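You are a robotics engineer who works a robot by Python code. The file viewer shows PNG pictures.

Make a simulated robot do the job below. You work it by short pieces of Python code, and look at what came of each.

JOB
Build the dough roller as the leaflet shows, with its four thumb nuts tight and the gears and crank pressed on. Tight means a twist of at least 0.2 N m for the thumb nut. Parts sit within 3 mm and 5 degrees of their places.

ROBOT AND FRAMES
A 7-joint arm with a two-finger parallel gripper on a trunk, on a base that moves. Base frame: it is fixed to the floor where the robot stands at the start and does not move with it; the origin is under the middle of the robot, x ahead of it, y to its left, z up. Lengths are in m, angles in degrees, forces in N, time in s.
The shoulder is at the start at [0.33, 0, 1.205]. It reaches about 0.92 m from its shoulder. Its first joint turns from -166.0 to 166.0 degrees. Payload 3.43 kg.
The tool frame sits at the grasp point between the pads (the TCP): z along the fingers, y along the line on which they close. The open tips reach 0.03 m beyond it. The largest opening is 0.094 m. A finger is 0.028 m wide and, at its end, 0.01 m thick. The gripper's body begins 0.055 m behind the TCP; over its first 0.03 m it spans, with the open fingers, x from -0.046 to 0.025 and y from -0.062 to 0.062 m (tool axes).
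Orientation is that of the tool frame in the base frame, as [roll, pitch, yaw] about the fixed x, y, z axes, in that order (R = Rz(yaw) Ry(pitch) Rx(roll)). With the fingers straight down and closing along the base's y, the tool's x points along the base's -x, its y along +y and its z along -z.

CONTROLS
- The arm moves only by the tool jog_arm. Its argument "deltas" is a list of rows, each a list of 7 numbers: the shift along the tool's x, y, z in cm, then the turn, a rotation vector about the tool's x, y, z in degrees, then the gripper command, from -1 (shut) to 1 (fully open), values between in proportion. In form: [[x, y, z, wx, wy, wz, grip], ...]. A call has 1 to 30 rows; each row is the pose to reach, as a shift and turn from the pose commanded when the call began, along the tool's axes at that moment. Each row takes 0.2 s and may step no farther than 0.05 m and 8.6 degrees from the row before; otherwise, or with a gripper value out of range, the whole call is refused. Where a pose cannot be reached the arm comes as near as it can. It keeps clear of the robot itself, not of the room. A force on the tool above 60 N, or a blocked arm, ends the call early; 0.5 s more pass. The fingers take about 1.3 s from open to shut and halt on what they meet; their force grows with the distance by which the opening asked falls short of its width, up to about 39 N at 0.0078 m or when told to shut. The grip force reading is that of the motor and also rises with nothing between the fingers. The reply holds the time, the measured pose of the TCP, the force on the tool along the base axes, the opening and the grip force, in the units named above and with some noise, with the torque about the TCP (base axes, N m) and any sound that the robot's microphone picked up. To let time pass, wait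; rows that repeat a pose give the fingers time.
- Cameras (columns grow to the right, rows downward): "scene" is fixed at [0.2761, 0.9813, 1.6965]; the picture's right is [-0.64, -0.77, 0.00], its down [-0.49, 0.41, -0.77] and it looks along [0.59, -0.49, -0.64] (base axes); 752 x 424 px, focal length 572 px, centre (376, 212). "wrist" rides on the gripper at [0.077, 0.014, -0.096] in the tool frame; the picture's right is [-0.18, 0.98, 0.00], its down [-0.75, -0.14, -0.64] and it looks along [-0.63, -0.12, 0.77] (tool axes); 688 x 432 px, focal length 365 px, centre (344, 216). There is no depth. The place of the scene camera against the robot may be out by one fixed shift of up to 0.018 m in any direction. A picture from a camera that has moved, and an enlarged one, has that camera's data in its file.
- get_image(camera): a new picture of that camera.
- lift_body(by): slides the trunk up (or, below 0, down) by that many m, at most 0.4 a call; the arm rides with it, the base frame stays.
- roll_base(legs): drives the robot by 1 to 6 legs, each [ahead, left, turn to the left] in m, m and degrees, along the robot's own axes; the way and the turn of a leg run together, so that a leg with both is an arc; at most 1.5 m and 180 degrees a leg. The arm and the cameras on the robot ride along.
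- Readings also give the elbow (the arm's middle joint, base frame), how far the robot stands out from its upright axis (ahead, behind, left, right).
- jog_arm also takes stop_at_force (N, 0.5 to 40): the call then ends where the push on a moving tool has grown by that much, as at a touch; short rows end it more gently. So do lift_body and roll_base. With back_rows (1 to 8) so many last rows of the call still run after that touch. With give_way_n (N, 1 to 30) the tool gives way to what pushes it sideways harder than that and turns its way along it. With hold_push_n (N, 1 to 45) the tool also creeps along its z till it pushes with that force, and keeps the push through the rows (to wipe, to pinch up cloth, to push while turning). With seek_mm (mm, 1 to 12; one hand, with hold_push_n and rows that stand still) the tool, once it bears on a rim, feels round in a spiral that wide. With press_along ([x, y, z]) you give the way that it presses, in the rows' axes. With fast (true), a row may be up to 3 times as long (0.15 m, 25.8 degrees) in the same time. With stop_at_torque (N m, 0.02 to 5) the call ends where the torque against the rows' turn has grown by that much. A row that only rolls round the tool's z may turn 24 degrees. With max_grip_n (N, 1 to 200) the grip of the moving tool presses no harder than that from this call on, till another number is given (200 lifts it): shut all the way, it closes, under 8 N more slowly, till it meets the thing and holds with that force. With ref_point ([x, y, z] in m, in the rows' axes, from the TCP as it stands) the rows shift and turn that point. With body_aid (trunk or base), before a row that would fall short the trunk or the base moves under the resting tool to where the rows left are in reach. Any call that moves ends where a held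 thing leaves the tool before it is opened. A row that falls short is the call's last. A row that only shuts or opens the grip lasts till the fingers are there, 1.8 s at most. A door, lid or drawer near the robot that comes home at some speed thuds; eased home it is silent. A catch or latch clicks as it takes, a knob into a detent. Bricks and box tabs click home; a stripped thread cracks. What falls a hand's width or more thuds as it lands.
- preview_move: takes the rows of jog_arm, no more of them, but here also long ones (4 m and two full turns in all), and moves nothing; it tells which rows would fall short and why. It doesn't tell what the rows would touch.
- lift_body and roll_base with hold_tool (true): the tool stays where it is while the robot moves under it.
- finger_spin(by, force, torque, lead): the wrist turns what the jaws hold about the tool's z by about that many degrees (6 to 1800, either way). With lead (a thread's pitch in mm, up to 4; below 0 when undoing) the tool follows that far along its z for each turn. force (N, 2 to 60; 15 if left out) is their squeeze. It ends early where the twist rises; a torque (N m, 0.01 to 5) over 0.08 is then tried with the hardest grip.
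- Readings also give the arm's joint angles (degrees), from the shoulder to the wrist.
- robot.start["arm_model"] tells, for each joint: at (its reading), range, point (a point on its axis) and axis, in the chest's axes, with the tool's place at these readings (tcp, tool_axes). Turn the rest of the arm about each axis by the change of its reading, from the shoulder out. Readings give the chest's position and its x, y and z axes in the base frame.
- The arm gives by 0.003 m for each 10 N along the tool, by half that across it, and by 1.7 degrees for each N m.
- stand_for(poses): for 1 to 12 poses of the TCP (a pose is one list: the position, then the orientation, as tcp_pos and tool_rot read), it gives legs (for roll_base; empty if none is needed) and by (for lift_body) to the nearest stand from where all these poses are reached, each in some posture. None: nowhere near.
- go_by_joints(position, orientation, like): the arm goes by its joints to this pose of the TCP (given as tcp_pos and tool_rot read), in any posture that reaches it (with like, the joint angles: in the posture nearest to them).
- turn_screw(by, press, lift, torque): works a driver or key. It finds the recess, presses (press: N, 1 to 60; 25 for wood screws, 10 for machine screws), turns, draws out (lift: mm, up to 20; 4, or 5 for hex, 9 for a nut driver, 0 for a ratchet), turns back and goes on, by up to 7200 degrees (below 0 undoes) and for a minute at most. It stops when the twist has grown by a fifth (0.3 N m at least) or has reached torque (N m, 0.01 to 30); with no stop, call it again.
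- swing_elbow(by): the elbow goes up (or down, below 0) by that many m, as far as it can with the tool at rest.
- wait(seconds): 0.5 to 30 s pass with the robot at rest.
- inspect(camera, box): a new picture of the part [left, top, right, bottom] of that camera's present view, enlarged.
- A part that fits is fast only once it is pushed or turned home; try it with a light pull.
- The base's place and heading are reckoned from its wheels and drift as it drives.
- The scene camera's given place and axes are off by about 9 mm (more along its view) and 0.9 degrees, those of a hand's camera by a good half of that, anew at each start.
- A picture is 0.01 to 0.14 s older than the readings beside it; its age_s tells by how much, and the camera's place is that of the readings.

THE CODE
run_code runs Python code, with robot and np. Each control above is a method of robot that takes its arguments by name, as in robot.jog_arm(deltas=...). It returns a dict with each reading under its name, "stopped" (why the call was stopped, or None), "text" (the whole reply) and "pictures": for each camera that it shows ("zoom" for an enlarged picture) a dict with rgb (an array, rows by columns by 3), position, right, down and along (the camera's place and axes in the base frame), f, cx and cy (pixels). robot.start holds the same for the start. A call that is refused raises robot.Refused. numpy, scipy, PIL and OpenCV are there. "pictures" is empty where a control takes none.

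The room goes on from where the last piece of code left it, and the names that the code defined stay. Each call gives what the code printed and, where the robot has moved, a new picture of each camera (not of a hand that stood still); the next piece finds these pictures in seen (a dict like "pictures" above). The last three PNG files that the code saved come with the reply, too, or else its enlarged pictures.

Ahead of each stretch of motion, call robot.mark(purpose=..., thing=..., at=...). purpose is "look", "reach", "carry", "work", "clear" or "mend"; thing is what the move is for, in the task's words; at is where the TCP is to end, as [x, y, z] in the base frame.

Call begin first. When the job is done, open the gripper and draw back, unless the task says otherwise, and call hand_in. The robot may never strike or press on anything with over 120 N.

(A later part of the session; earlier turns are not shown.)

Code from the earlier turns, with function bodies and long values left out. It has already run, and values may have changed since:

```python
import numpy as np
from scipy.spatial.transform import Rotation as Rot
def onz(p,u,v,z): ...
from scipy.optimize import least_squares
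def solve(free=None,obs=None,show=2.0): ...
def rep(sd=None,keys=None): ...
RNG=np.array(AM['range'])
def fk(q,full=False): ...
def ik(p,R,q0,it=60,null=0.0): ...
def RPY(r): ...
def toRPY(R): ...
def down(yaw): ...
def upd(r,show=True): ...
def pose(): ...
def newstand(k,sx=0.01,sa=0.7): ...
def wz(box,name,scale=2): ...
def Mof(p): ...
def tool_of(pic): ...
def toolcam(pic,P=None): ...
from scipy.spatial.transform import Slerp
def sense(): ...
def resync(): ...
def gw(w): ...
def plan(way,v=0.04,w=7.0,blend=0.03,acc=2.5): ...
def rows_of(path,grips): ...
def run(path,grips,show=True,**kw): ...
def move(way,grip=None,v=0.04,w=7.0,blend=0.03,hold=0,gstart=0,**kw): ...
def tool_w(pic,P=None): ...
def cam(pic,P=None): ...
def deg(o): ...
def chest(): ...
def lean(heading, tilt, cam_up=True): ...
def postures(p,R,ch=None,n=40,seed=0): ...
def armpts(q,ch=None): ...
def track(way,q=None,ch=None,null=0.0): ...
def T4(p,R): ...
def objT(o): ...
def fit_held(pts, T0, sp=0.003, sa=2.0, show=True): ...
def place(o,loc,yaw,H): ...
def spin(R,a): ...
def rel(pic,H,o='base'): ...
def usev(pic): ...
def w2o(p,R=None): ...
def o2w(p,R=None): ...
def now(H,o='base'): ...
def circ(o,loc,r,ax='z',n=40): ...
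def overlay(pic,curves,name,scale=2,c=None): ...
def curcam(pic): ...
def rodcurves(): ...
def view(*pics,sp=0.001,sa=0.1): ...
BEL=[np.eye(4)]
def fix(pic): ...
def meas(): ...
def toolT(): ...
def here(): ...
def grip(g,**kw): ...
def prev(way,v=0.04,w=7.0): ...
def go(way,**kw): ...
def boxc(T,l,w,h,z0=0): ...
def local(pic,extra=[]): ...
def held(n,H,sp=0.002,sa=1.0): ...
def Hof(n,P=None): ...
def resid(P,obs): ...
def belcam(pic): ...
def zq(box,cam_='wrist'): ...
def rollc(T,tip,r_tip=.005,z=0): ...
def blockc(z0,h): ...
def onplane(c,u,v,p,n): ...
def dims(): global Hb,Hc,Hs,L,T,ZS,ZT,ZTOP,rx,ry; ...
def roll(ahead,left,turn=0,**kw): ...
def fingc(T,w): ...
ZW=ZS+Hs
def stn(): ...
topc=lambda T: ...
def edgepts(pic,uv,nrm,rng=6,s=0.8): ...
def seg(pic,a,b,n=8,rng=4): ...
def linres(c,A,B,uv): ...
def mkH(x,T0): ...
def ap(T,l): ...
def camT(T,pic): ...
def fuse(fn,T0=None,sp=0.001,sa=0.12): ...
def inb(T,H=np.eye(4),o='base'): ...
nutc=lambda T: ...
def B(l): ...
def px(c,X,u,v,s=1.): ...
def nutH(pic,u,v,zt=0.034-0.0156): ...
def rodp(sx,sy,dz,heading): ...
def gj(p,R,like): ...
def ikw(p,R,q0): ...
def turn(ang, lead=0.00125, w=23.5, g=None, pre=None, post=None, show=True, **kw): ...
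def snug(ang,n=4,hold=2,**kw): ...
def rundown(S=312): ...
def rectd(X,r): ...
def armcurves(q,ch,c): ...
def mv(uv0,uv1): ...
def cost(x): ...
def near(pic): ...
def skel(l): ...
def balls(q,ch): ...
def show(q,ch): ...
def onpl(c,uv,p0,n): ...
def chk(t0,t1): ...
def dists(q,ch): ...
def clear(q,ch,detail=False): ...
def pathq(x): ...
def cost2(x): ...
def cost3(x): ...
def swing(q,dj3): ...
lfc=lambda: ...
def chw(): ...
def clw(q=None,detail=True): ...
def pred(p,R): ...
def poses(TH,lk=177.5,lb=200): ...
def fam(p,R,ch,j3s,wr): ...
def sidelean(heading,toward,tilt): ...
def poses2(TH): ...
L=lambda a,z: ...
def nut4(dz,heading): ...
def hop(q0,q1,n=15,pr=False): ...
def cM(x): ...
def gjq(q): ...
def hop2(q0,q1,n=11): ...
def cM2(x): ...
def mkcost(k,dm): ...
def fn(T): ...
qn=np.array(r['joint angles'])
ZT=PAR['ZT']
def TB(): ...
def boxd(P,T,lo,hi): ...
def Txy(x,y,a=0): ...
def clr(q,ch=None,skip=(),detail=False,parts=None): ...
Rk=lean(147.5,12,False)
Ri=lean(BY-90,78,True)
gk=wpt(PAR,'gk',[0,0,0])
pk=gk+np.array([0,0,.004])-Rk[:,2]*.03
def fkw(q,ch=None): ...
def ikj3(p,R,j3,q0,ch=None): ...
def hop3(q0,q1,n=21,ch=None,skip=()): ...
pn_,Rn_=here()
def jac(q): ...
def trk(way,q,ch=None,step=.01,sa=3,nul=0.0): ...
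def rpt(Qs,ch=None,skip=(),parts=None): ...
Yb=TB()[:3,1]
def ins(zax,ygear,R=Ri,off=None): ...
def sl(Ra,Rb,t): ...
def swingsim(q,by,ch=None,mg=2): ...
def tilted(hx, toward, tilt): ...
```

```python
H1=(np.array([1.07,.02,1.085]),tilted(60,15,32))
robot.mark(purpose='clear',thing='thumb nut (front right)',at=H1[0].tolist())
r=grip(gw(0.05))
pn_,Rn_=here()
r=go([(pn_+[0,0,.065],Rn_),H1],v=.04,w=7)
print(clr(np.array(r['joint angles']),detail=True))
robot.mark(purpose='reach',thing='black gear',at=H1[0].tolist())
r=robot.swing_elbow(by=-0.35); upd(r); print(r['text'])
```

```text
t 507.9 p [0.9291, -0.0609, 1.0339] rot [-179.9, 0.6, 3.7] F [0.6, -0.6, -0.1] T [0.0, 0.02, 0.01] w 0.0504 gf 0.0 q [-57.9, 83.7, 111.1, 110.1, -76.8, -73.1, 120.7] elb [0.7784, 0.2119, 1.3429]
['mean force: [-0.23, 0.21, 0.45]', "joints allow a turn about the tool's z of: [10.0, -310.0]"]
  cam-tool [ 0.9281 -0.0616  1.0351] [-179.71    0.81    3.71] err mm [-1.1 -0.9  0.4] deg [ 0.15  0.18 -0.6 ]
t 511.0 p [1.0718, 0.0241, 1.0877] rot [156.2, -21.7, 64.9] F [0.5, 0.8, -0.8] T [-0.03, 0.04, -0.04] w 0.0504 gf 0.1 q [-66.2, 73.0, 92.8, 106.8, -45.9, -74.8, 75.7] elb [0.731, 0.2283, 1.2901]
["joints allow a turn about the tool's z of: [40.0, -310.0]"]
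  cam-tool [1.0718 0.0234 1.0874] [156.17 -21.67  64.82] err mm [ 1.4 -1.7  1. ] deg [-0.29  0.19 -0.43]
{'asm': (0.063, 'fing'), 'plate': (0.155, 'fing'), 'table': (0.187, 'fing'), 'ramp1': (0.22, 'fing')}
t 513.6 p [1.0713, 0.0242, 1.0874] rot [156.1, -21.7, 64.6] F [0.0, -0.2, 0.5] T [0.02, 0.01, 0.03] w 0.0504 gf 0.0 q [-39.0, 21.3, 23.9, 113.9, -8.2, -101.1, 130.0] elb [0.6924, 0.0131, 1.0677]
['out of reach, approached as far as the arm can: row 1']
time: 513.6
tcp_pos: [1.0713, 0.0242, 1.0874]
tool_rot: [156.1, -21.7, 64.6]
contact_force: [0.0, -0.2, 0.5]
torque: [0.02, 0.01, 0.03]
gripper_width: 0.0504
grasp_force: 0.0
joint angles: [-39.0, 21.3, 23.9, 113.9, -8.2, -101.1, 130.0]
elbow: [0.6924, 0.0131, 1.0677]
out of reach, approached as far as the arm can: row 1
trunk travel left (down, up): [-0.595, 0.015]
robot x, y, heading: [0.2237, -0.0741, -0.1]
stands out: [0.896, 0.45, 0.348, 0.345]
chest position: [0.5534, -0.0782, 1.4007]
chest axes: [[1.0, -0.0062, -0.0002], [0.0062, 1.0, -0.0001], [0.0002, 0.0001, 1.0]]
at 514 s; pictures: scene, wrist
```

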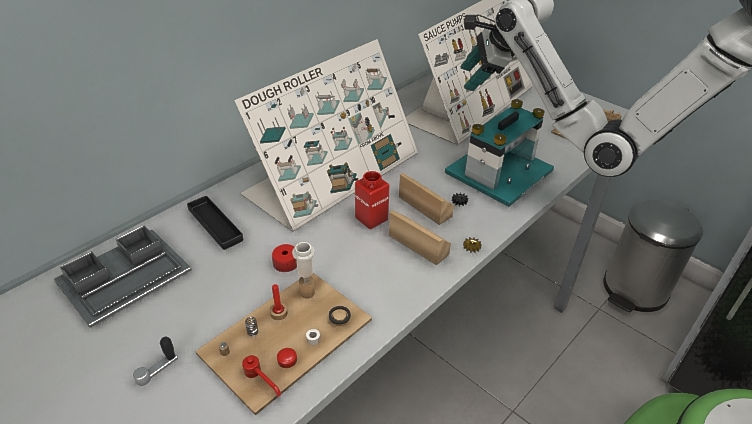

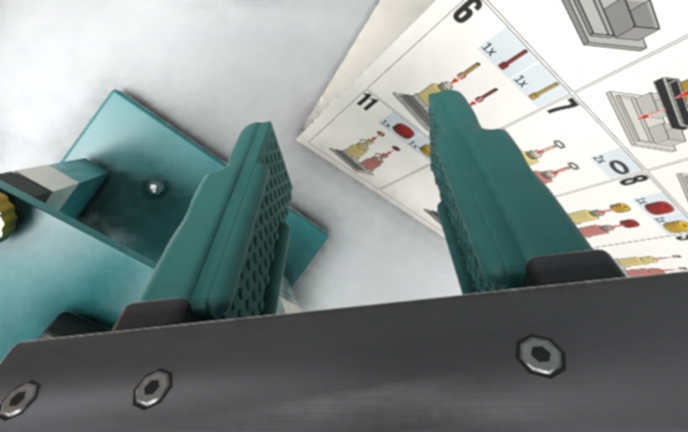

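```python
sense(); BEL[0]=meas()
qn=np.array(r['joint angles'])
H2=(np.array([.97,.20,1.03]),tilted(140,10,22))
for j3 in [-85,-90,-95,-100,-105]:
    qe,_=ikj3(np.array(H2[0]),H2[1],j3,[20,60,-105,120,38,-90,140])
    Q5=trk([(pk-Rk[:,2]*.07,Rk),(pk,Rk)],qe)
    print('  E',np.round(qe),{k:(float(v) if k!='what' else v) for k,v in hop3(qn,qe).items()},'pick',np.round(Q5[-1]))
    print('     ',rpt(np.array([qn+(qe-qn)*t for t in np.linspace(0,1,21)])))
```

```text
E [  17.   36.  -85.  114.   18. -104.  117.] {'dev': 0.127, 'sink': 0.0, 'top': 1.158, 'clr': 0.049, 'at': 20.0, 'what': ('asm', (0.049, 'fing')), 'lf': 0.098, 'len': 0.35} pick [  19.   32.  -94.   99.   20. -100.  110.]
      end [17, 36, -85, 114, 18, -104, 117] el [ 0.78 -0.11  1.1 ] margin 11(J6@20/21) arm ('asm', (0.073, 'elbow'))@20 hand ('asm', (0.058, 'rail'))@20 lf 0.10
  E [  19.   41.  -90.  114.   22. -102.  122.] {'dev': 0.152, 'sink': 0.0, 'top': 1.178, 'clr': 0.049, 'at': 20.0, 'what': ('asm', (0.049, 'fing')), 'lf': 0.098, 'len': 0.4} pick [ 20.  37. -99. 100.  25. -98. 115.]
      end [19, 41, -90, 114, 22, -102, 122] el [ 0.8  -0.12  1.12] margin 13(J6@20/21) arm ('asm', (0.074, 'elbow'))@20 hand ('asm', (0.058, 'rail'))@20 lf 0.10
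  E [  20.   47.  -95.  115.   26. -100.  127.] {'dev': 0.183, 'sink': 0.0, 'top': 1.203, 'clr': 0.049, 'at': 20.0, 'what': ('asm', (0.049, 'fing')), 'lf': 0.098, 'len': 0.46} pick [  19.   42. -104.  101.   30.  -95.  121.]
      end [20, 47, -95, 115, 26, -100, 127] el [ 0.82 -0.14  1.14] margin 14(J6@0/21) arm ('asm', (0.081, 'elbow'))@20 hand ('asm', (0.058, 'rail'))@20 lf 0.10
  E [  20.   53. -100.  116.   31.  -96.  134.] {'dev': 0.218, 'sink': 0.0, 'top': 1.232, 'clr': 0.049, 'at': 20.0, 'what': ('asm', (0.049, 'fing')), 'lf': 0.098, 'len': 0.53} pick [  18.   48. -109.  102.   36.  -91.  127.]
      end [20, 53, -100, 116, 31, -96, 134] el [ 0.84 -0.15  1.17] margin 14(J6@0/21) arm ('asm', (0.082, 'elbow'))@0 hand ('asm', (0.058, 'rail'))@20 lf 0.10
  E [  20.   61. -105.  117.   35.  -91.  140.] {'dev': 0.257, 'sink': 0.0, 'top': 1.265, 'clr': 0.049, 'at': 20.0, 'what': ('asm', (0.049, 'fing')), 'lf': 0.098, 'len': 0.62} pick [  16.   55. -114.  103.   41.  -87.  132.]
      end [20, 61, -105, 117, 35, -91, 140] el [ 0.86 -0.15  1.21] margin 14(J6@0/21) arm ('asm', (0.082, 'elbow'))@0 hand ('asm', (0.058, 'rail'))@20 lf 0.10
at 514 s; pictures: none, as the robot has not moved
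```

```python
qe,_=ikj3(np.array(H2[0]),H2[1],-90,[20,60,-105,120,38,-90,140])
robot.mark(purpose='reach',thing='black gear',at=H2[0].tolist())
try:
    r=gj(H2[0],H2[1],qe.tolist()); print(r['text'])
except robot.Refused as e: print('REFUSED',e)
```

```text
t 517.5 p [0.9685, 0.2045, 1.0316] rot [162.8, 14.0, 138.2] F [-0.9, 0.0, 0.5] T [0.0, 0.04, 0.03] w 0.0504 gf 0.0 q [16.6, 37.4, -85.8, 113.7, 18.6, -103.9, 117.9] elb [0.7827, -0.1108, 1.1053]
time: 517.5
tcp_pos: [0.9685, 0.2045, 1.0316]
tool_rot: [162.8, 14.0, 138.2]
contact_force: [-0.9, 0.0, 0.5]
torque: [0.0, 0.04, 0.03]
gripper_width: 0.0504
grasp_force: 0.0
joint angles: [16.6, 37.4, -85.8, 113.7, 18.6, -103.9, 117.9]
elbow: [0.7827, -0.1108, 1.1053]
trunk travel left (down, up): [-0.595, 0.015]
robot x, y, heading: [0.2237, -0.0741, -0.1]
stands out: [0.786, 0.45, 0.364, 0.345]
chest position: [0.5533, -0.0782, 1.4008]
chest axes: [[1.0, -0.0063, -0.0002], [0.0063, 1.0, -0.0001], [0.0002, 0.0001, 1.0]]
at 518 s; pictures: scene, wrist
```

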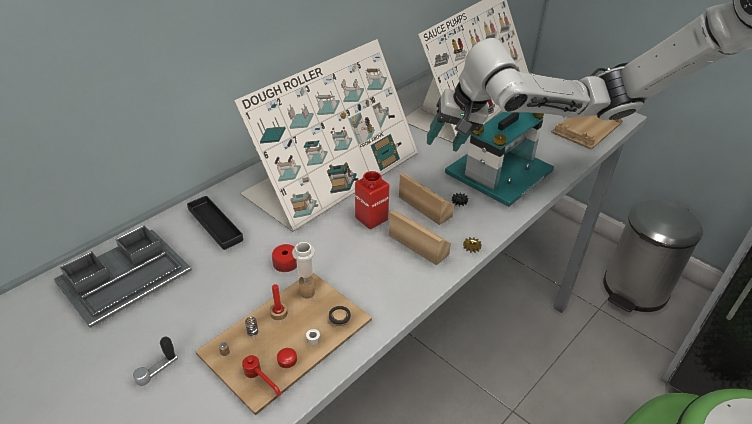

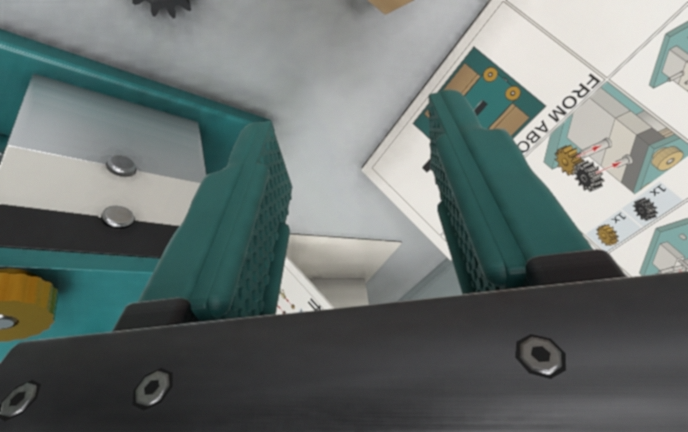

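```python
qn=np.array(r['joint angles'])
Q4=swingsim(qn,.15); print('up  ',rpt(Q4))
hov=(pk-Rk[:,2]*.045,Rk)
Q5=trk([(pk-Rk[:,2]*.10,Rk),hov],Q4[-1]); print('hover',rpt(Q5), min(clr(q,parts=('fing',)) for q in Q5))
r=robot.swing_elbow(by=0.15); upd(r); sense(); BEL[0]=meas()
qn=np.array(r['joint angles'])
Q5=trk([(pk-Rk[:,2]*.10,Rk),hov],qn); print('hover',rpt(Q5))
if qn[2]<-105:
    robot.mark(purpose='reach',thing='black gear',at=hov[0].tolist())
    r=go([(pk-Rk[:,2]*.10,Rk),hov],v=.03,w=6,hold=2)
```

```text
up   end [17, 69, -111, 117, 40, -85, 148] el [ 0.89 -0.15  1.26] margin 11(J6@0/40) arm ('asm', (0.073, 'elbow'))@0 hand ('asm', (0.063, 'rail'))@0 lf 0.18
hover end [14, 65, -117, 110, 49, -85, 141] el [ 0.88 -0.12  1.23] margin 24(J6@8/15) arm ('asm', (0.052, 'j7'))@14 hand ('asm', (0.024, 'rail'))@14 lf 0.18 0.008
t 519.1 p [0.9685, 0.2049, 1.0319] rot [162.7, 14.0, 138.0] F [0.2, 0.8, 0.7] T [0.03, 0.02, 0.01] w 0.0504 gf 0.0 q [17.5, 68.8, -109.9, 117.6, 39.8, -85.7, 146.9] elb [0.8885, -0.1498, 1.2547]
hover end [14, 65, -116, 110, 49, -86, 140] el [ 0.88 -0.12  1.23] margin 23(J6@8/15) arm ('asm', (0.052, 'j7'))@14 hand ('asm', (0.024, 'rail'))@14 lf 0.18
t 521.3 p [0.9156, 0.1887, 0.9405] rot [179.9, 11.9, 148.4] F [-0.2, 0.1, 0.5] T [0.01, -0.01, 0.04] w 0.0504 gf 0.1 q [12.9, 64.6, -116.2, 110.2, 48.4, -86.0, 139.7] elb [0.8801, -0.1219, 1.2268]
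['mean force: [0.06, 0.04, 0.0]', "joints allow a turn about the tool's z of: [80.0, -330.0]"]
  cam-tool [0.9155 0.1874 0.9418] [-179.93   12.13  148.42] err mm [ 0.5 -0.3  1.6] deg [-0.1  -0.04  0.36]
at 521 s; pictures: scene, wrist
```

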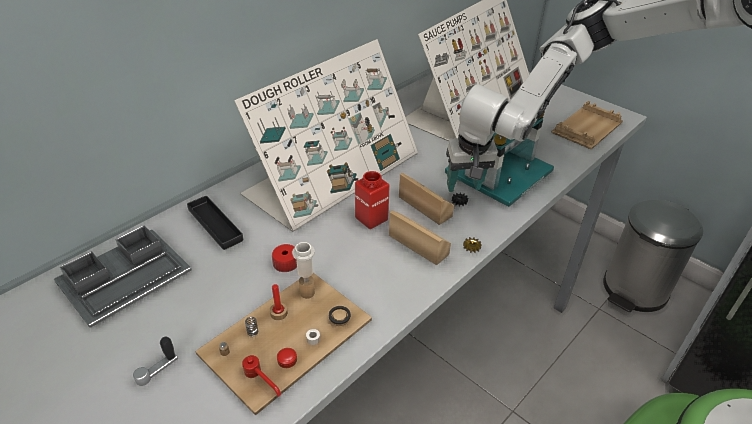

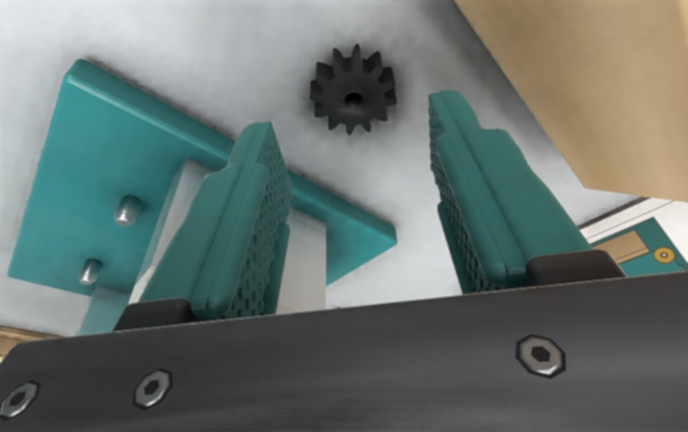

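```python
def gearc(T,Rg=.0192,Rr=.0135,Hg=.012,rh=.004,a0=0):
    cs=[]
    for z in (0,Hg):
        pts=[]
        for k in range(12):
            for da,rr in ((-8,Rr),(-2,Rg),(2,Rg),(8,Rr)):
                a=np.radians(a0+30*k+da); pts.append([rr*np.cos(a),rr*np.sin(a),z])
        pts.append(pts[0]); cs.append(np.array([ap(T,p) for p in pts]))
    cs.append(np.array([ap(T,[rh*np.cos(a),rh*np.sin(a),Hg]) for a in np.linspace(0,2*np.pi,25)]))
    return cs
W70=seen['wrist']
Z70=wz([280,20,430,150],'g.png'); 
def ovz(box,curves,name,T=None):
    z=robot.inspect(camera='wrist',box=box)['pictures']['zoom']
    return z
print(type(Z70), Z70.keys() if isinstance(Z70,dict) else None)
overlay(W70,gearc(objT('gk'))+rodcurves(),'o.png',c=belcam(W70))
overlay(Z70,gearc(objT('gk')),'o2.png',c=belcam(Z70))
```

```text
<class 'dict'> dict_keys(['position', 'right', 'down', 'along', 'f', 'cx', 'cy', 'age_s', 'rgb', 'cam', 'stand', 'st'])
Traceback (most recent call last):
  File "code188", line 17, in <module>
    overlay(W70,gearc(objT('gk'))+rodcurves(),'o.png',c=belcam(W70))
    ~~~~~~~^^^^^^^^^^^^^^^^^^^^^^^^^^^^^^^^^^^^^^^^^^^^^^^^^^^^^^^^^
  File "code36", line 10, in overlay
    for cv,col in curves:
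        ^^^^^^
ValueError: too many values to unpack (expected 2)
at 521 s; pictures: g.png
```

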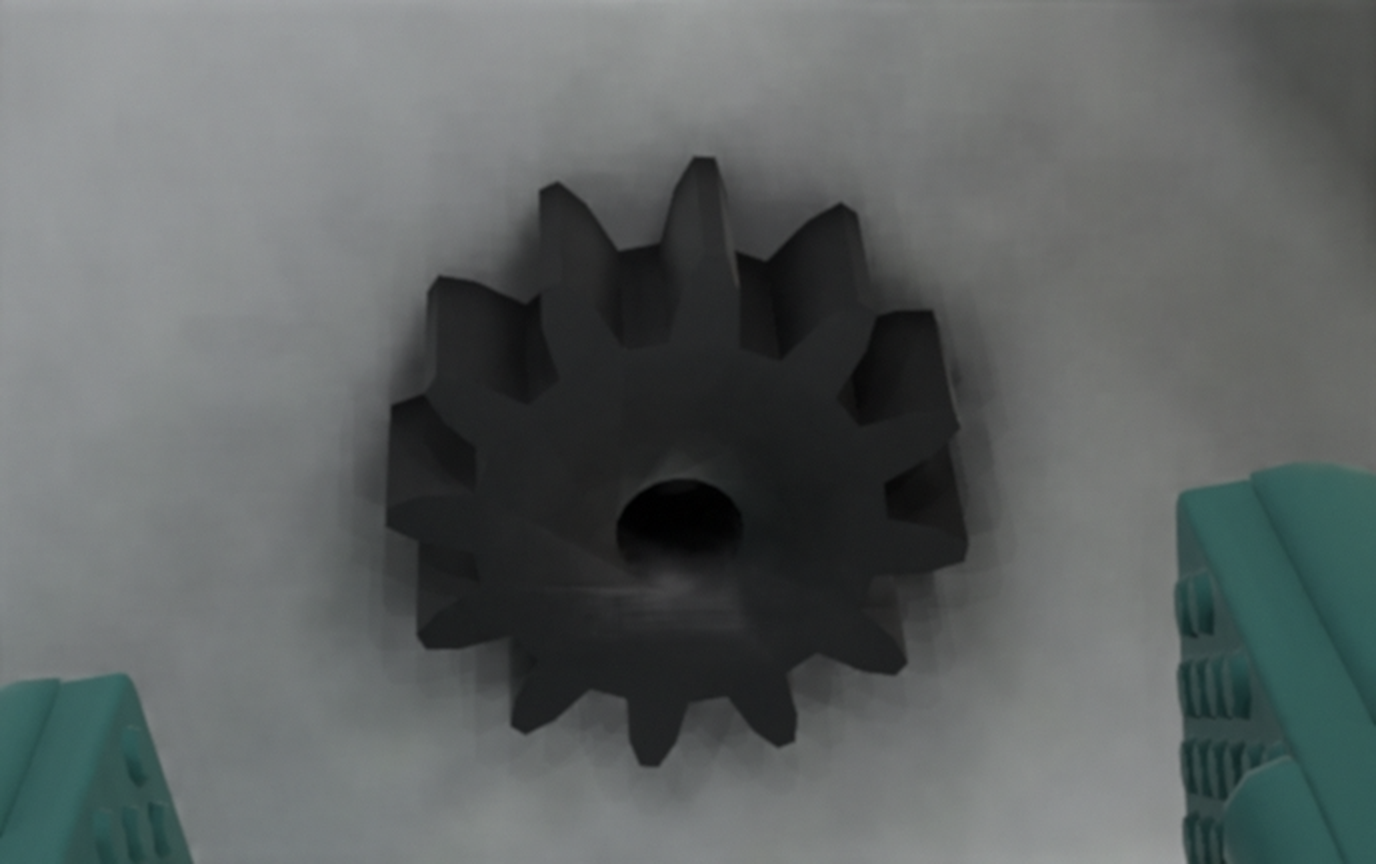

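```python
rc=rodcurves(); print(rc[0][1])
Y=(255,255,0)
def col(cs,c=Y): return [(x,c) for x in cs]
c=belcam(Z70)
top=[(718,282),(867,313),(955,428),(965,549),(901,668),(787,743),(650,766),(519,728),(423,641),(388,517),(431,391),(550,297)]
bot=[(704,157),(848,207),(433,283),(549,187)]
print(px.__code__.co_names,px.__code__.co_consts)
for uv in top: 
    X=onz(c,uv[0]/2,uv[1]/2,ZT+.012); d=X-gk; print(np.round(X,4),round(np.hypot(*d[:2])*1000,1),round(np.degrees(np.arctan2(d[1],d[0]))%360,1))
print(np.mean([onz(c,u/2,v/2,ZT+.012) for u,v in top],0), onz(c,679/2,529/2,ZT+.012), onz(c,617/2,529/2,ZT+.012)-onz(c,742/2,529/2,ZT+.012))
overlay(W70,col(gearc(objT('gk')))+rc+col([np.array([B([sx*.094,sy*.0997,.0182]) for sx,sy in [(-1,-1),(1,-1),(1,1),(-1,1),(-1,-1)]])]),'o.png',c=belcam(W70))
overlay(Z70,col(gearc(objT('gk'))),'o2.png',c=belcam(Z70))
```

```text
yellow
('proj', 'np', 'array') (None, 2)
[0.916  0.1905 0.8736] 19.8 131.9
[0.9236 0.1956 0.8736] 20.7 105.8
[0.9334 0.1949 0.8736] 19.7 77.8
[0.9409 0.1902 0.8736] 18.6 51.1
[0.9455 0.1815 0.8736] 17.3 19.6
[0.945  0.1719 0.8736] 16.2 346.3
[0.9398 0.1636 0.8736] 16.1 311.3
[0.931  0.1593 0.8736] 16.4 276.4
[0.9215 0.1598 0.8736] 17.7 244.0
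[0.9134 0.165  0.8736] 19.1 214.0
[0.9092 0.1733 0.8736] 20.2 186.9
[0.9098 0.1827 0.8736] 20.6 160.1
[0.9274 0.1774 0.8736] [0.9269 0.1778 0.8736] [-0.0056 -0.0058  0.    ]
at 521 s; pictures: o.png, o2.png
```

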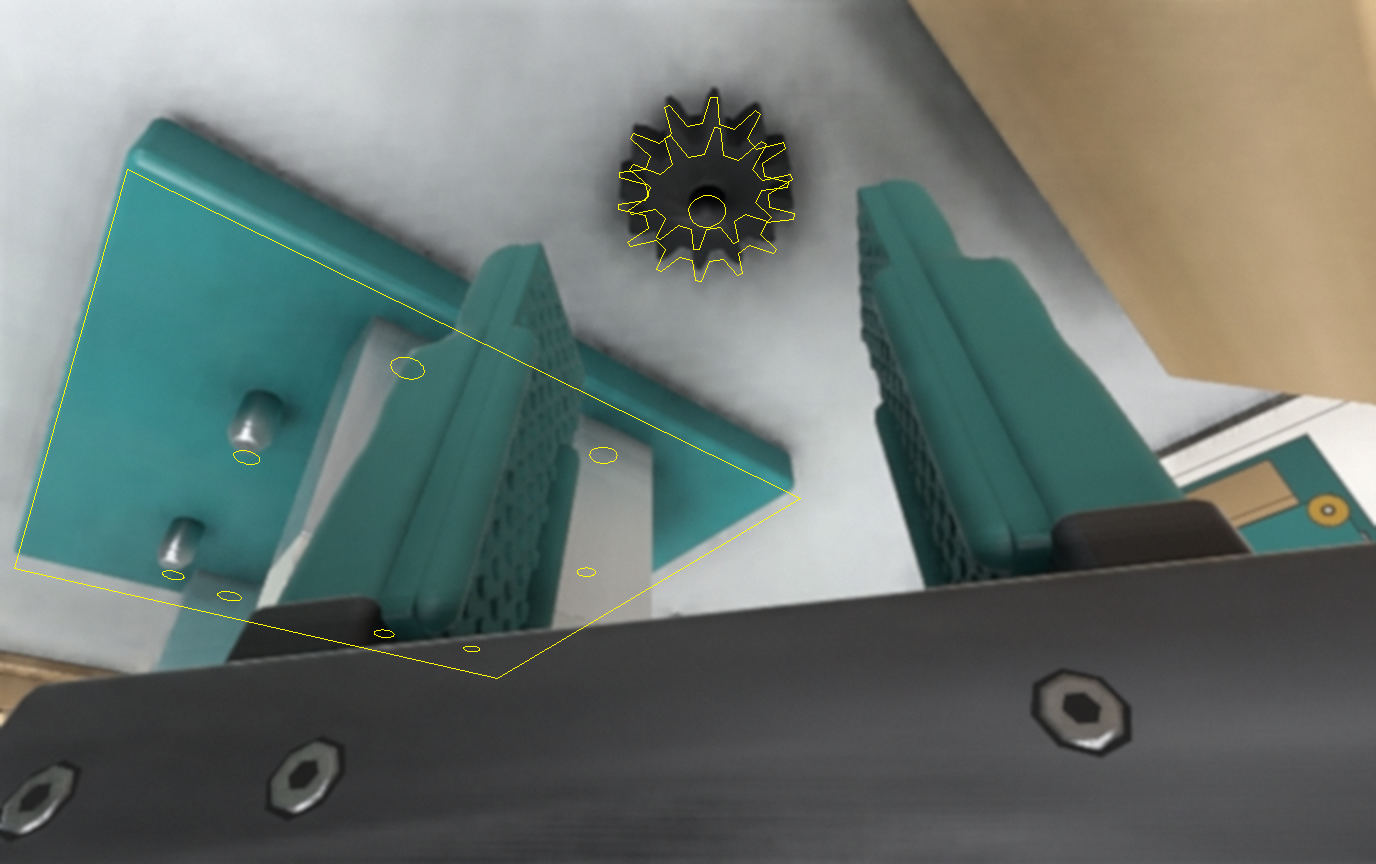

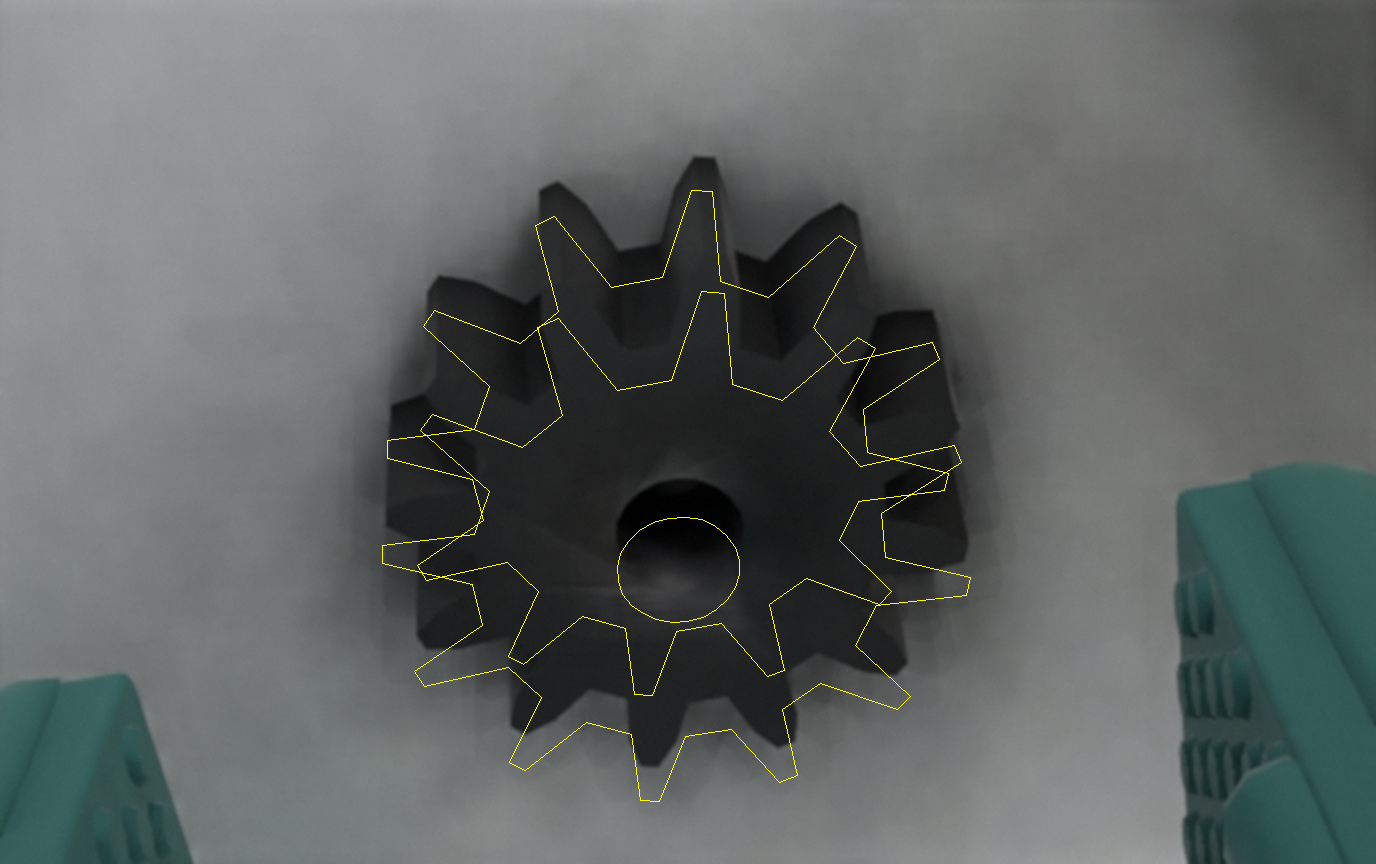

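```python
Tg=objT('gk')
def tipw(T,k,z,Rg=.0189): a=np.radians(30*k); return ap(T,[Rg*np.cos(a),Rg*np.sin(a),z])
top=[(718,262),(867,308),(955,428),(965,549),(901,668),(787,743),(650,766),(519,728),(423,641),(388,517),(431,391),(550,290)]
ks=[2,1,0,-1,-2,-3,-4,-5,-6,-7,-8,-9]
def fn(T):
    c=camT(T,Z70); o=[]
    for k,(u,v) in zip(ks,top):
        if k in (2,1,-9): continue
        o.append(px(c,tipw(Tg,k,.012),u,v,4))
    for k,(u,v) in zip([2,1,4,3],bot): o.append(px(c,tipw(Tg,k,0),u,v,4))
    o.append(px(c,ap(Tg,[0,0,.012]),679,531,4))
    c=camT(T,W70)
    o+=[px(c,B([-.094,.0997,.0182]),128,158,3),px(c,B([.094,.0997,.0182]),796,487,3),px(c,B([-.094,-.0997,.0182]),14,554,3),px(c,B([-.052,.04,.0327]),250,441,3),px(c,B([-.052,-.04,.0327]),176,561,3)]
    return o
T=fuse(fn,sp=.003,sa=.4)
print(np.round(np.concatenate(fn(T)),1))
print(np.round((T[:3,3]-BEL[0][:3,3])*1000,1), np.degrees(Rot.from_matrix(T[:3,:3]@BEL[0][:3,:3].T).as_rotvec()))
overlay(Z70,col(gearc(Tg,Rg=.0189)),'o2.png',c=camT(T,Z70))
```

```text
fuse [ 0.  -0.9  1.4] [-0.35 -0.13 -0.12] [-0.1 -0.9 -0.2  0.4 -0.2 -0.1 -0.2 -0.1 -0.  -0.3  0.1 -0.   0.1 -0.   0.1  0.   0.2 -0.5 -0.   0.3 -0.2  0.3  0.3  0.1  0.1  0.1  0.   0.5  0.3 -0.6  0.4
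  0.5  0.1  0.3 -0.4  0.7 -0.4  0.3]
[-0.1 -0.9 -0.2  0.4 -0.2 -0.1 -0.2 -0.1 -0.  -0.3  0.1 -0.   0.1 -0.   0.1  0.   0.2 -0.5 -0.   0.3 -0.2  0.3  0.3  0.1  0.1  0.1  0.   0.5  0.3 -0.6  0.4
  0.5  0.1  0.3 -0.4  0.7 -0.4  0.3]
[ 0.6 -0.5  2.3] [-0.3274 -0.1104  0.25  ]
at 521 s; pictures: o2.png
```

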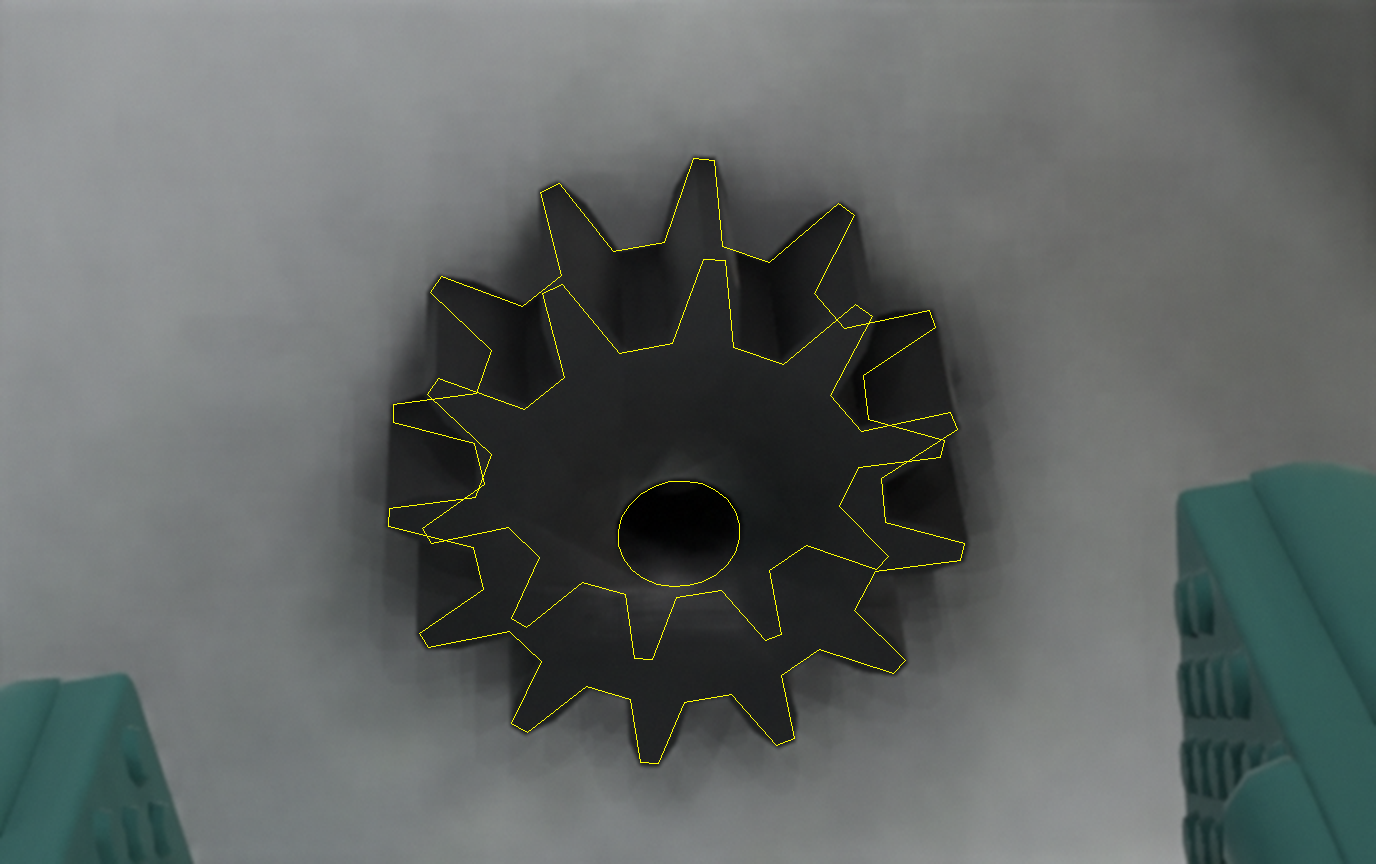

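```python
BEL[0]=T
robot.mark(purpose='reach',thing='black gear',at=pk.tolist())
r=go([(pk,Rk)],v=.015,w=3,hold=1,stop_at_force=8)
if not r['stopped']:
    r=grip(-1,max_grip_n=200)
Z71=wz([270,60,440,200],'g.png')
```

```text
t 523.7 p [0.922, 0.1815, 0.8944] rot [-180.0, 11.4, 148.4] F [-0.1, 0.2, 0.6] T [-0.02, -0.01, 0.04] w 0.0504 gf 0.0 q [12.9, 61.6, -119.0, 103.7, 45.7, -80.7, 137.3] elb [0.8697, -0.1183, 1.2079]
["joints allow a turn about the tool's z of: [80.0, -330.0]"]
  cam-tool [0.9235 0.1809 0.8951] [-179.89   11.67  148.32] err mm [ 0.5 -1.8 -1.1] deg [0.1  0.37 0.26]
t 524.9 p [0.9234, 0.1828, 0.8943] rot [-179.9, 11.4, 148.4] F [-0.3, 0.6, -0.8] T [-0.01, 0.01, 0.0] w 0.0361 gf 38.9 q [12.9, 61.5, -118.9, 103.6, 45.8, -80.7, 137.1] elb [0.8693, -0.1189, 1.2069]
['mean force: [0.03, 0.3, -0.13]', "joints allow a turn about the tool's z of: [80.0, -330.0]"]
  cam-tool [0.9236 0.1826 0.8943] [-179.98   11.49  148.35] err mm [ 0.6 -0.1 -1.9] deg [0.27 0.48 0.3 ]
at 525 s; pictures: scene, wrist, g.png
```

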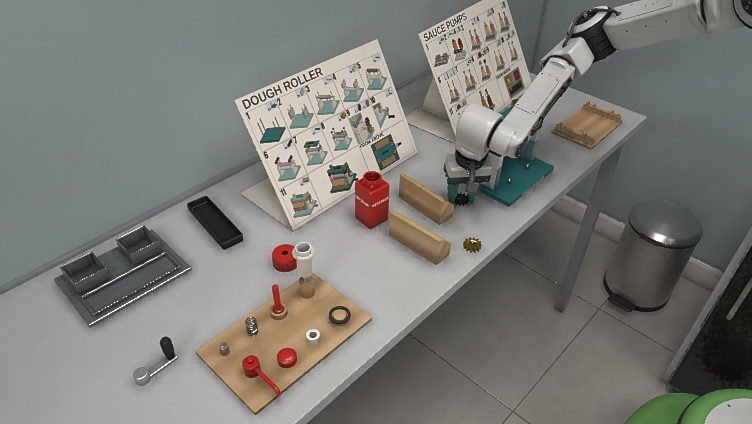

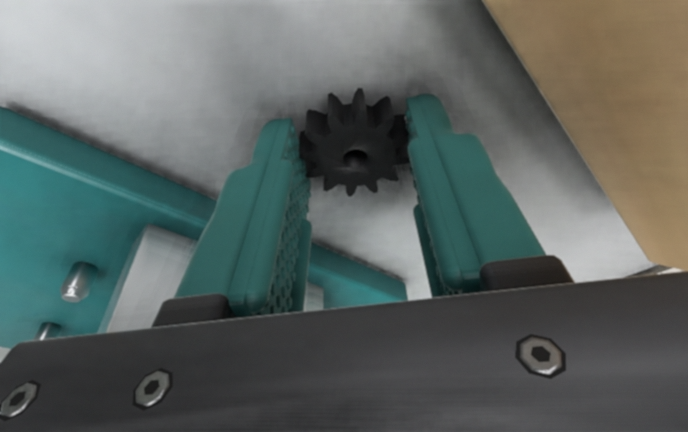

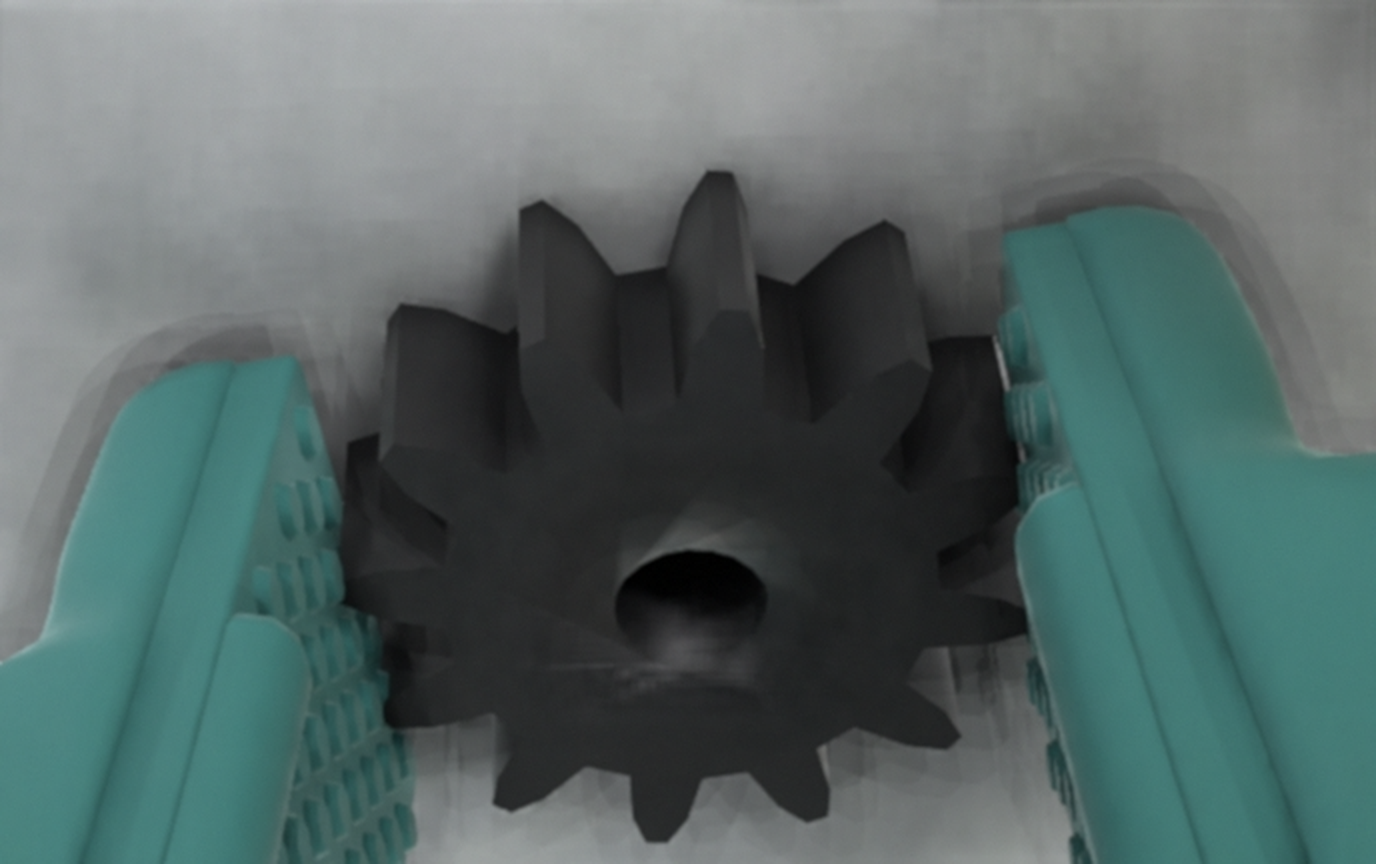

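```python
def fitH(pic,pts,H0,sp=.003,sa=3,sig=3):
    c=camT(np.eye(4),pic)
    def mk(x):
        H=H0.copy(); H[:3,:3]=Rot.from_rotvec(x[3:]).as_matrix()@H0[:3,:3]; H[:3,3]+=x[:3]; return H
    def res(x):
        H=mk(x); return np.concatenate([px(c,ap(H,l),u,v,sig) for l,u,v in pts]+[x[:3]/sp,np.degrees(x[3:])/sa])
    s=least_squares(res,np.zeros(6),x_scale=[1e-3]*3+[1e-2]*3)
    print('fitH',np.round(s.x[:3]*1000,2),np.round(np.degrees(s.x[3:]),2),np.round(s.fun[:-6],1))
    return mk(s.x)
I4=np.eye(4)
def tl(k,z,Rg=.0189): return tipw(I4,k,z,Rg)
H0g=np.linalg.inv(BEL[0])@Tg
ptsK=[(tl(2,0),720,171),(tl(1,0),895,227),(tl(3,0),531,205),(tl(4,0),395,311),(tl(2,.012),732,310),(tl(1,.012),922,367),(tl(3,.012),532,343),(tl(4,.012),390,455),(tl(-2,.012),954,743),(tl(-3,.012),817,818),(tl(-4,.012),657,842),(tl(-5,.012),502,807),([0,0,.012],691,607)]
HK=fitH(Z71,ptsK,H0g)
print(H0g,'\n',HK)
overlay(Z71,col(gearc(HK,Rg=.0189)),'o2.png',c=camT(I4,Z71))
def gearT(y,z,roll=0,x=0,tooth=2):
    # gear frame: its +z points outward (-y of the base); tooth number 'tooth' points up, turned by roll about the axis
    ez=-Yb; up=np.array([0,0,1.]); 
    R=np.c_[up,np.cross(ez,up),ez]@Rot.from_euler('z',roll-30*tooth,degrees=True).as_matrix()
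    T=np.eye(4); T[:3,:3]=R; T[:3,3]=B([x,y,z]); return T
def toolfor(TG_,H):
    T=TG_@np.linalg.inv(H); return (T[:3,3],T[:3,:3])
for ro in (0,-15,-30):
    p_,R_=toolfor(gearT(-.0925,ZW,ro),HK); print(ro,p_,np.degrees(Rot.from_matrix(R_@Ri.T).as_rotvec()))
```

```text
fitH [ 1.08  0.1  -0.84] [-0.14 -0.55  0.  ] [-0.  -0.  -0.2 -0.3  0.2 -0.2  0.2 -0.   0.4  0.2 -0.4 -0.2  0.2  0.4 -0.3 -0.3 -0.1 -0.1  0.   0.2 -0.  -0.1  0.2  0.1 -0.   0.2]
[[ 0.2525  0.945  -0.2079  0.0008]
 [ 0.9661 -0.2581  0.      0.    ]
 [-0.0537 -0.2009 -0.9781  0.0339]
 [ 0.      0.      0.      1.    ]] 
 [[ 0.2529  0.9469 -0.1986  0.0019]
 [ 0.966  -0.2585 -0.0025  0.0001]
 [-0.0537 -0.1912 -0.9801  0.0331]
 [ 0.      0.      0.      1.    ]]
0 [ 0.9616 -0.107   0.977 ] [  2.36   -14.8383   0.2117]
-15 [ 0.9628 -0.1068  0.9771] [0.5429 0.0511 0.1412]
-30 [ 0.964  -0.1067  0.977 ] [-1.2804 14.9398  0.069 ]
at 525 s; pictures: o2.png
```

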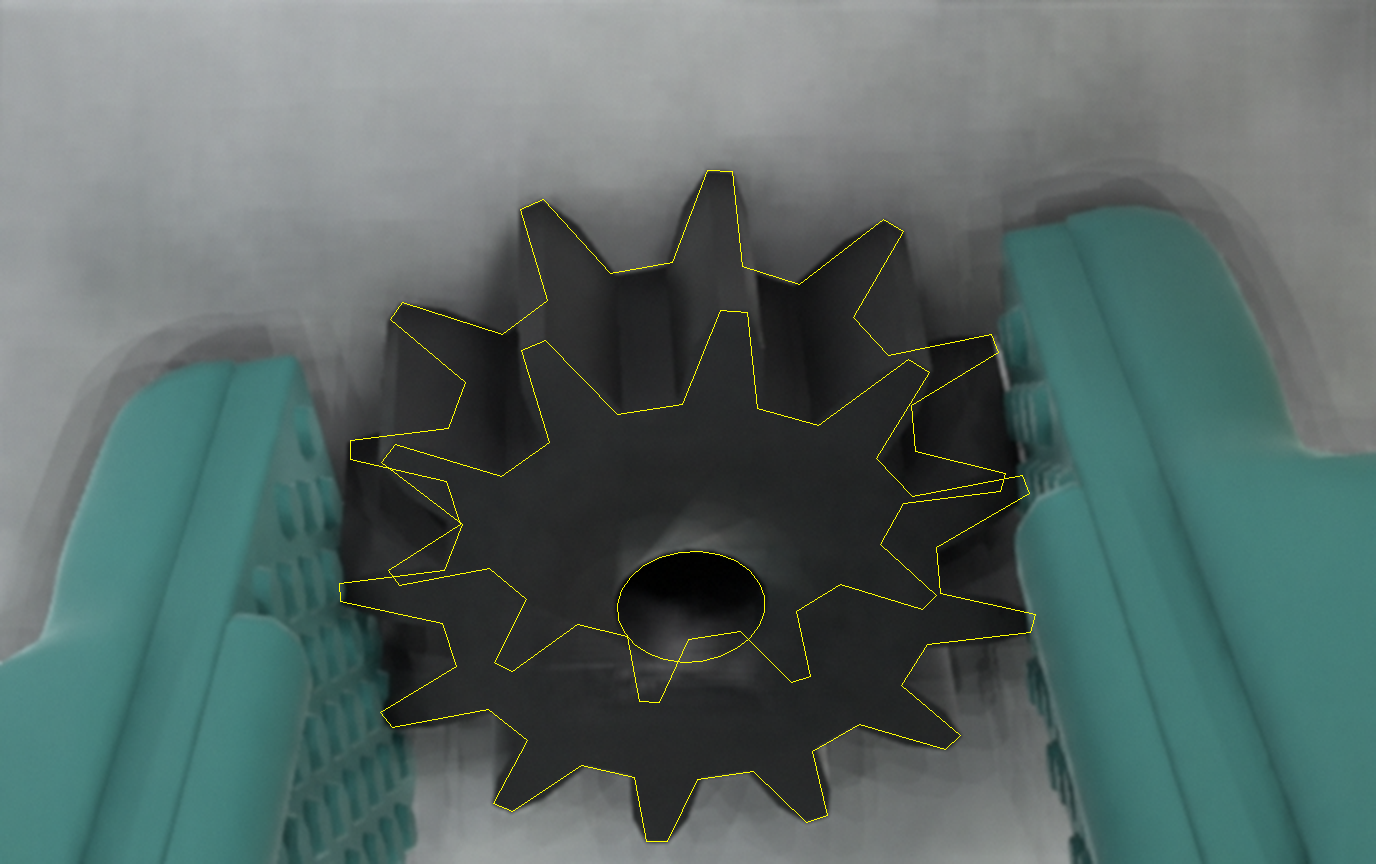

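```python
qn=np.array(r['joint angles'])
pI,RI=toolfor(gearT(-.0925,ZW,0),HK)
hovK=toolfor(gearT(-.122,ZW,0),HK)
p0_,R0_=here()
wayK=[(p0_-R0_[:,2]*.07,R0_),(B([-.015,.15,.205]),sl(R0_,RI,.2)),(B([-.01,-.02,.235]),sl(R0_,RI,.62)),(B([0,-.175,.205]),sl(R0_,RI,.95)),(hovK[0]-Yb*.025+[0,0,.015],RI),hovK]
Q=trk(wayK,qn); print(rpt(Q[6:])); print([clr(q,parts=('fing',)) for q in Q[::3]]); print([clr(q,parts=('rail','box','cam')) for q in Q[::3]])
print(rpt(trk([(pI,RI)],Q[-1])))
prev(wayK)
```

```text
end [74, 45, -86, 78, 124, -89, 69] el [ 0.66 -0.32  1.14] margin 15(J4@21/59) arm ('cradle', (0.055, 'j7'))@58 hand ('asm', (0.026, 'rail'))@0 lf 0.15
[0.001, 0.004, 0.006, 0.023, 0.033, 0.028, 0.029, 0.022, 0.02, 0.025, 0.029, 0.035, 0.04, 0.039, 0.035, 0.03, 0.032, 0.047, 0.057, 0.053, 0.054, 0.038]
[0.01, 0.024, 0.026, 0.03, 0.039, 0.057, 0.079, 0.087, 0.089, 0.089, 0.089, 0.087, 0.084, 0.076, 0.075, 0.085, 0.101, 0.121, 0.122, 0.092, 0.062, 0.046]
end [76, 43, -88, 83, 123, -85, 72] el [ 0.65 -0.32  1.13] margin 26(J6@0/4) arm ('cradle', (0.055, 'j7'))@0 hand ('cradle', (0.044, 'box'))@0 lf 0.15
[ 74.  46. -87.  78. 125. -88.  69.] {'sh': array([ 0.55, -0.08,  1.4 ]), 'el': array([ 0.66, -0.33,  1.14]), 'f0': array([ 0.77, -0.34,  1.11]), 'f6': array([ 0.99, -0.32,  1.08]), 'wr': array([ 0.98, -0.33,  1.02]), 'tcp': array([ 0.97, -0.13,  0.98])}
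every row is in reach
at 525 s; pictures: scene, wrist
```

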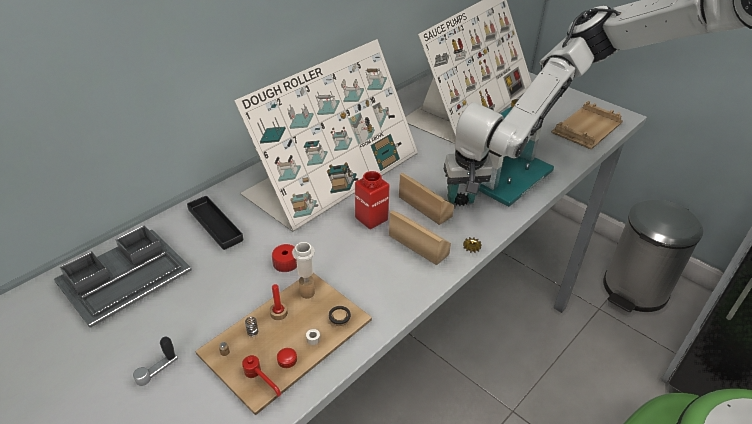

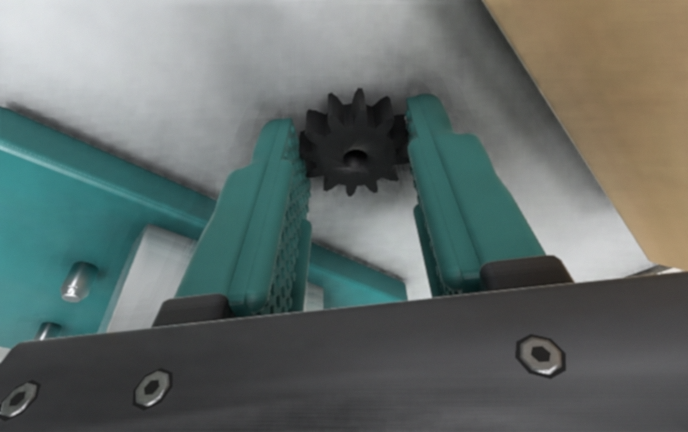

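```python
wayK=[(p0_-R0_[:,2]*.08,R0_),(B([-.015,.16,.22]),sl(R0_,RI,.2)),(B([-.01,-.02,.25]),sl(R0_,RI,.62)),(B([0,-.18,.215]),sl(R0_,RI,.95)),(hovK[0]-Yb*.025+[0,0,.015],RI),hovK]
print(rpt(trk(wayK,qn)[6:]))
robot.mark(purpose='carry',thing='black gear',at=pI.tolist())
r=go(wayK,v=.04,w=7,hold=2)
W72=seen.get('wrist')
```

```text
end [74, 44, -85, 78, 123, -90, 70] el [ 0.66 -0.32  1.13] margin 14(J4@23/63) arm ('cradle', (0.055, 'j7'))@62 hand ('asm', (0.027, 'rail'))@0 lf 0.16
t 529.5 p [0.9649, -0.1331, 0.9727] rot [125.9, -71.4, 150.6] F [-1.1, 0.0, 0.0] T [0.01, 0.01, 0.0] w 0.0361 gf 38.7 q [72.9, 44.4, -85.3, 76.8, 123.7, -89.6, 68.6] elb [0.6654, -0.3214, 1.1367]
['mean force: [-0.11, -0.05, -0.36]', "joints allow a turn about the tool's z of: [120.0, -250.0]"]
  cam-tool [ 0.9666 -0.1339  0.9727] [125.99 -71.24 150.45] err mm [-0.6 -1.7 -5.7] deg [ 0.22 -0.    0.26]
at 530 s; pictures: scene, wrist
```

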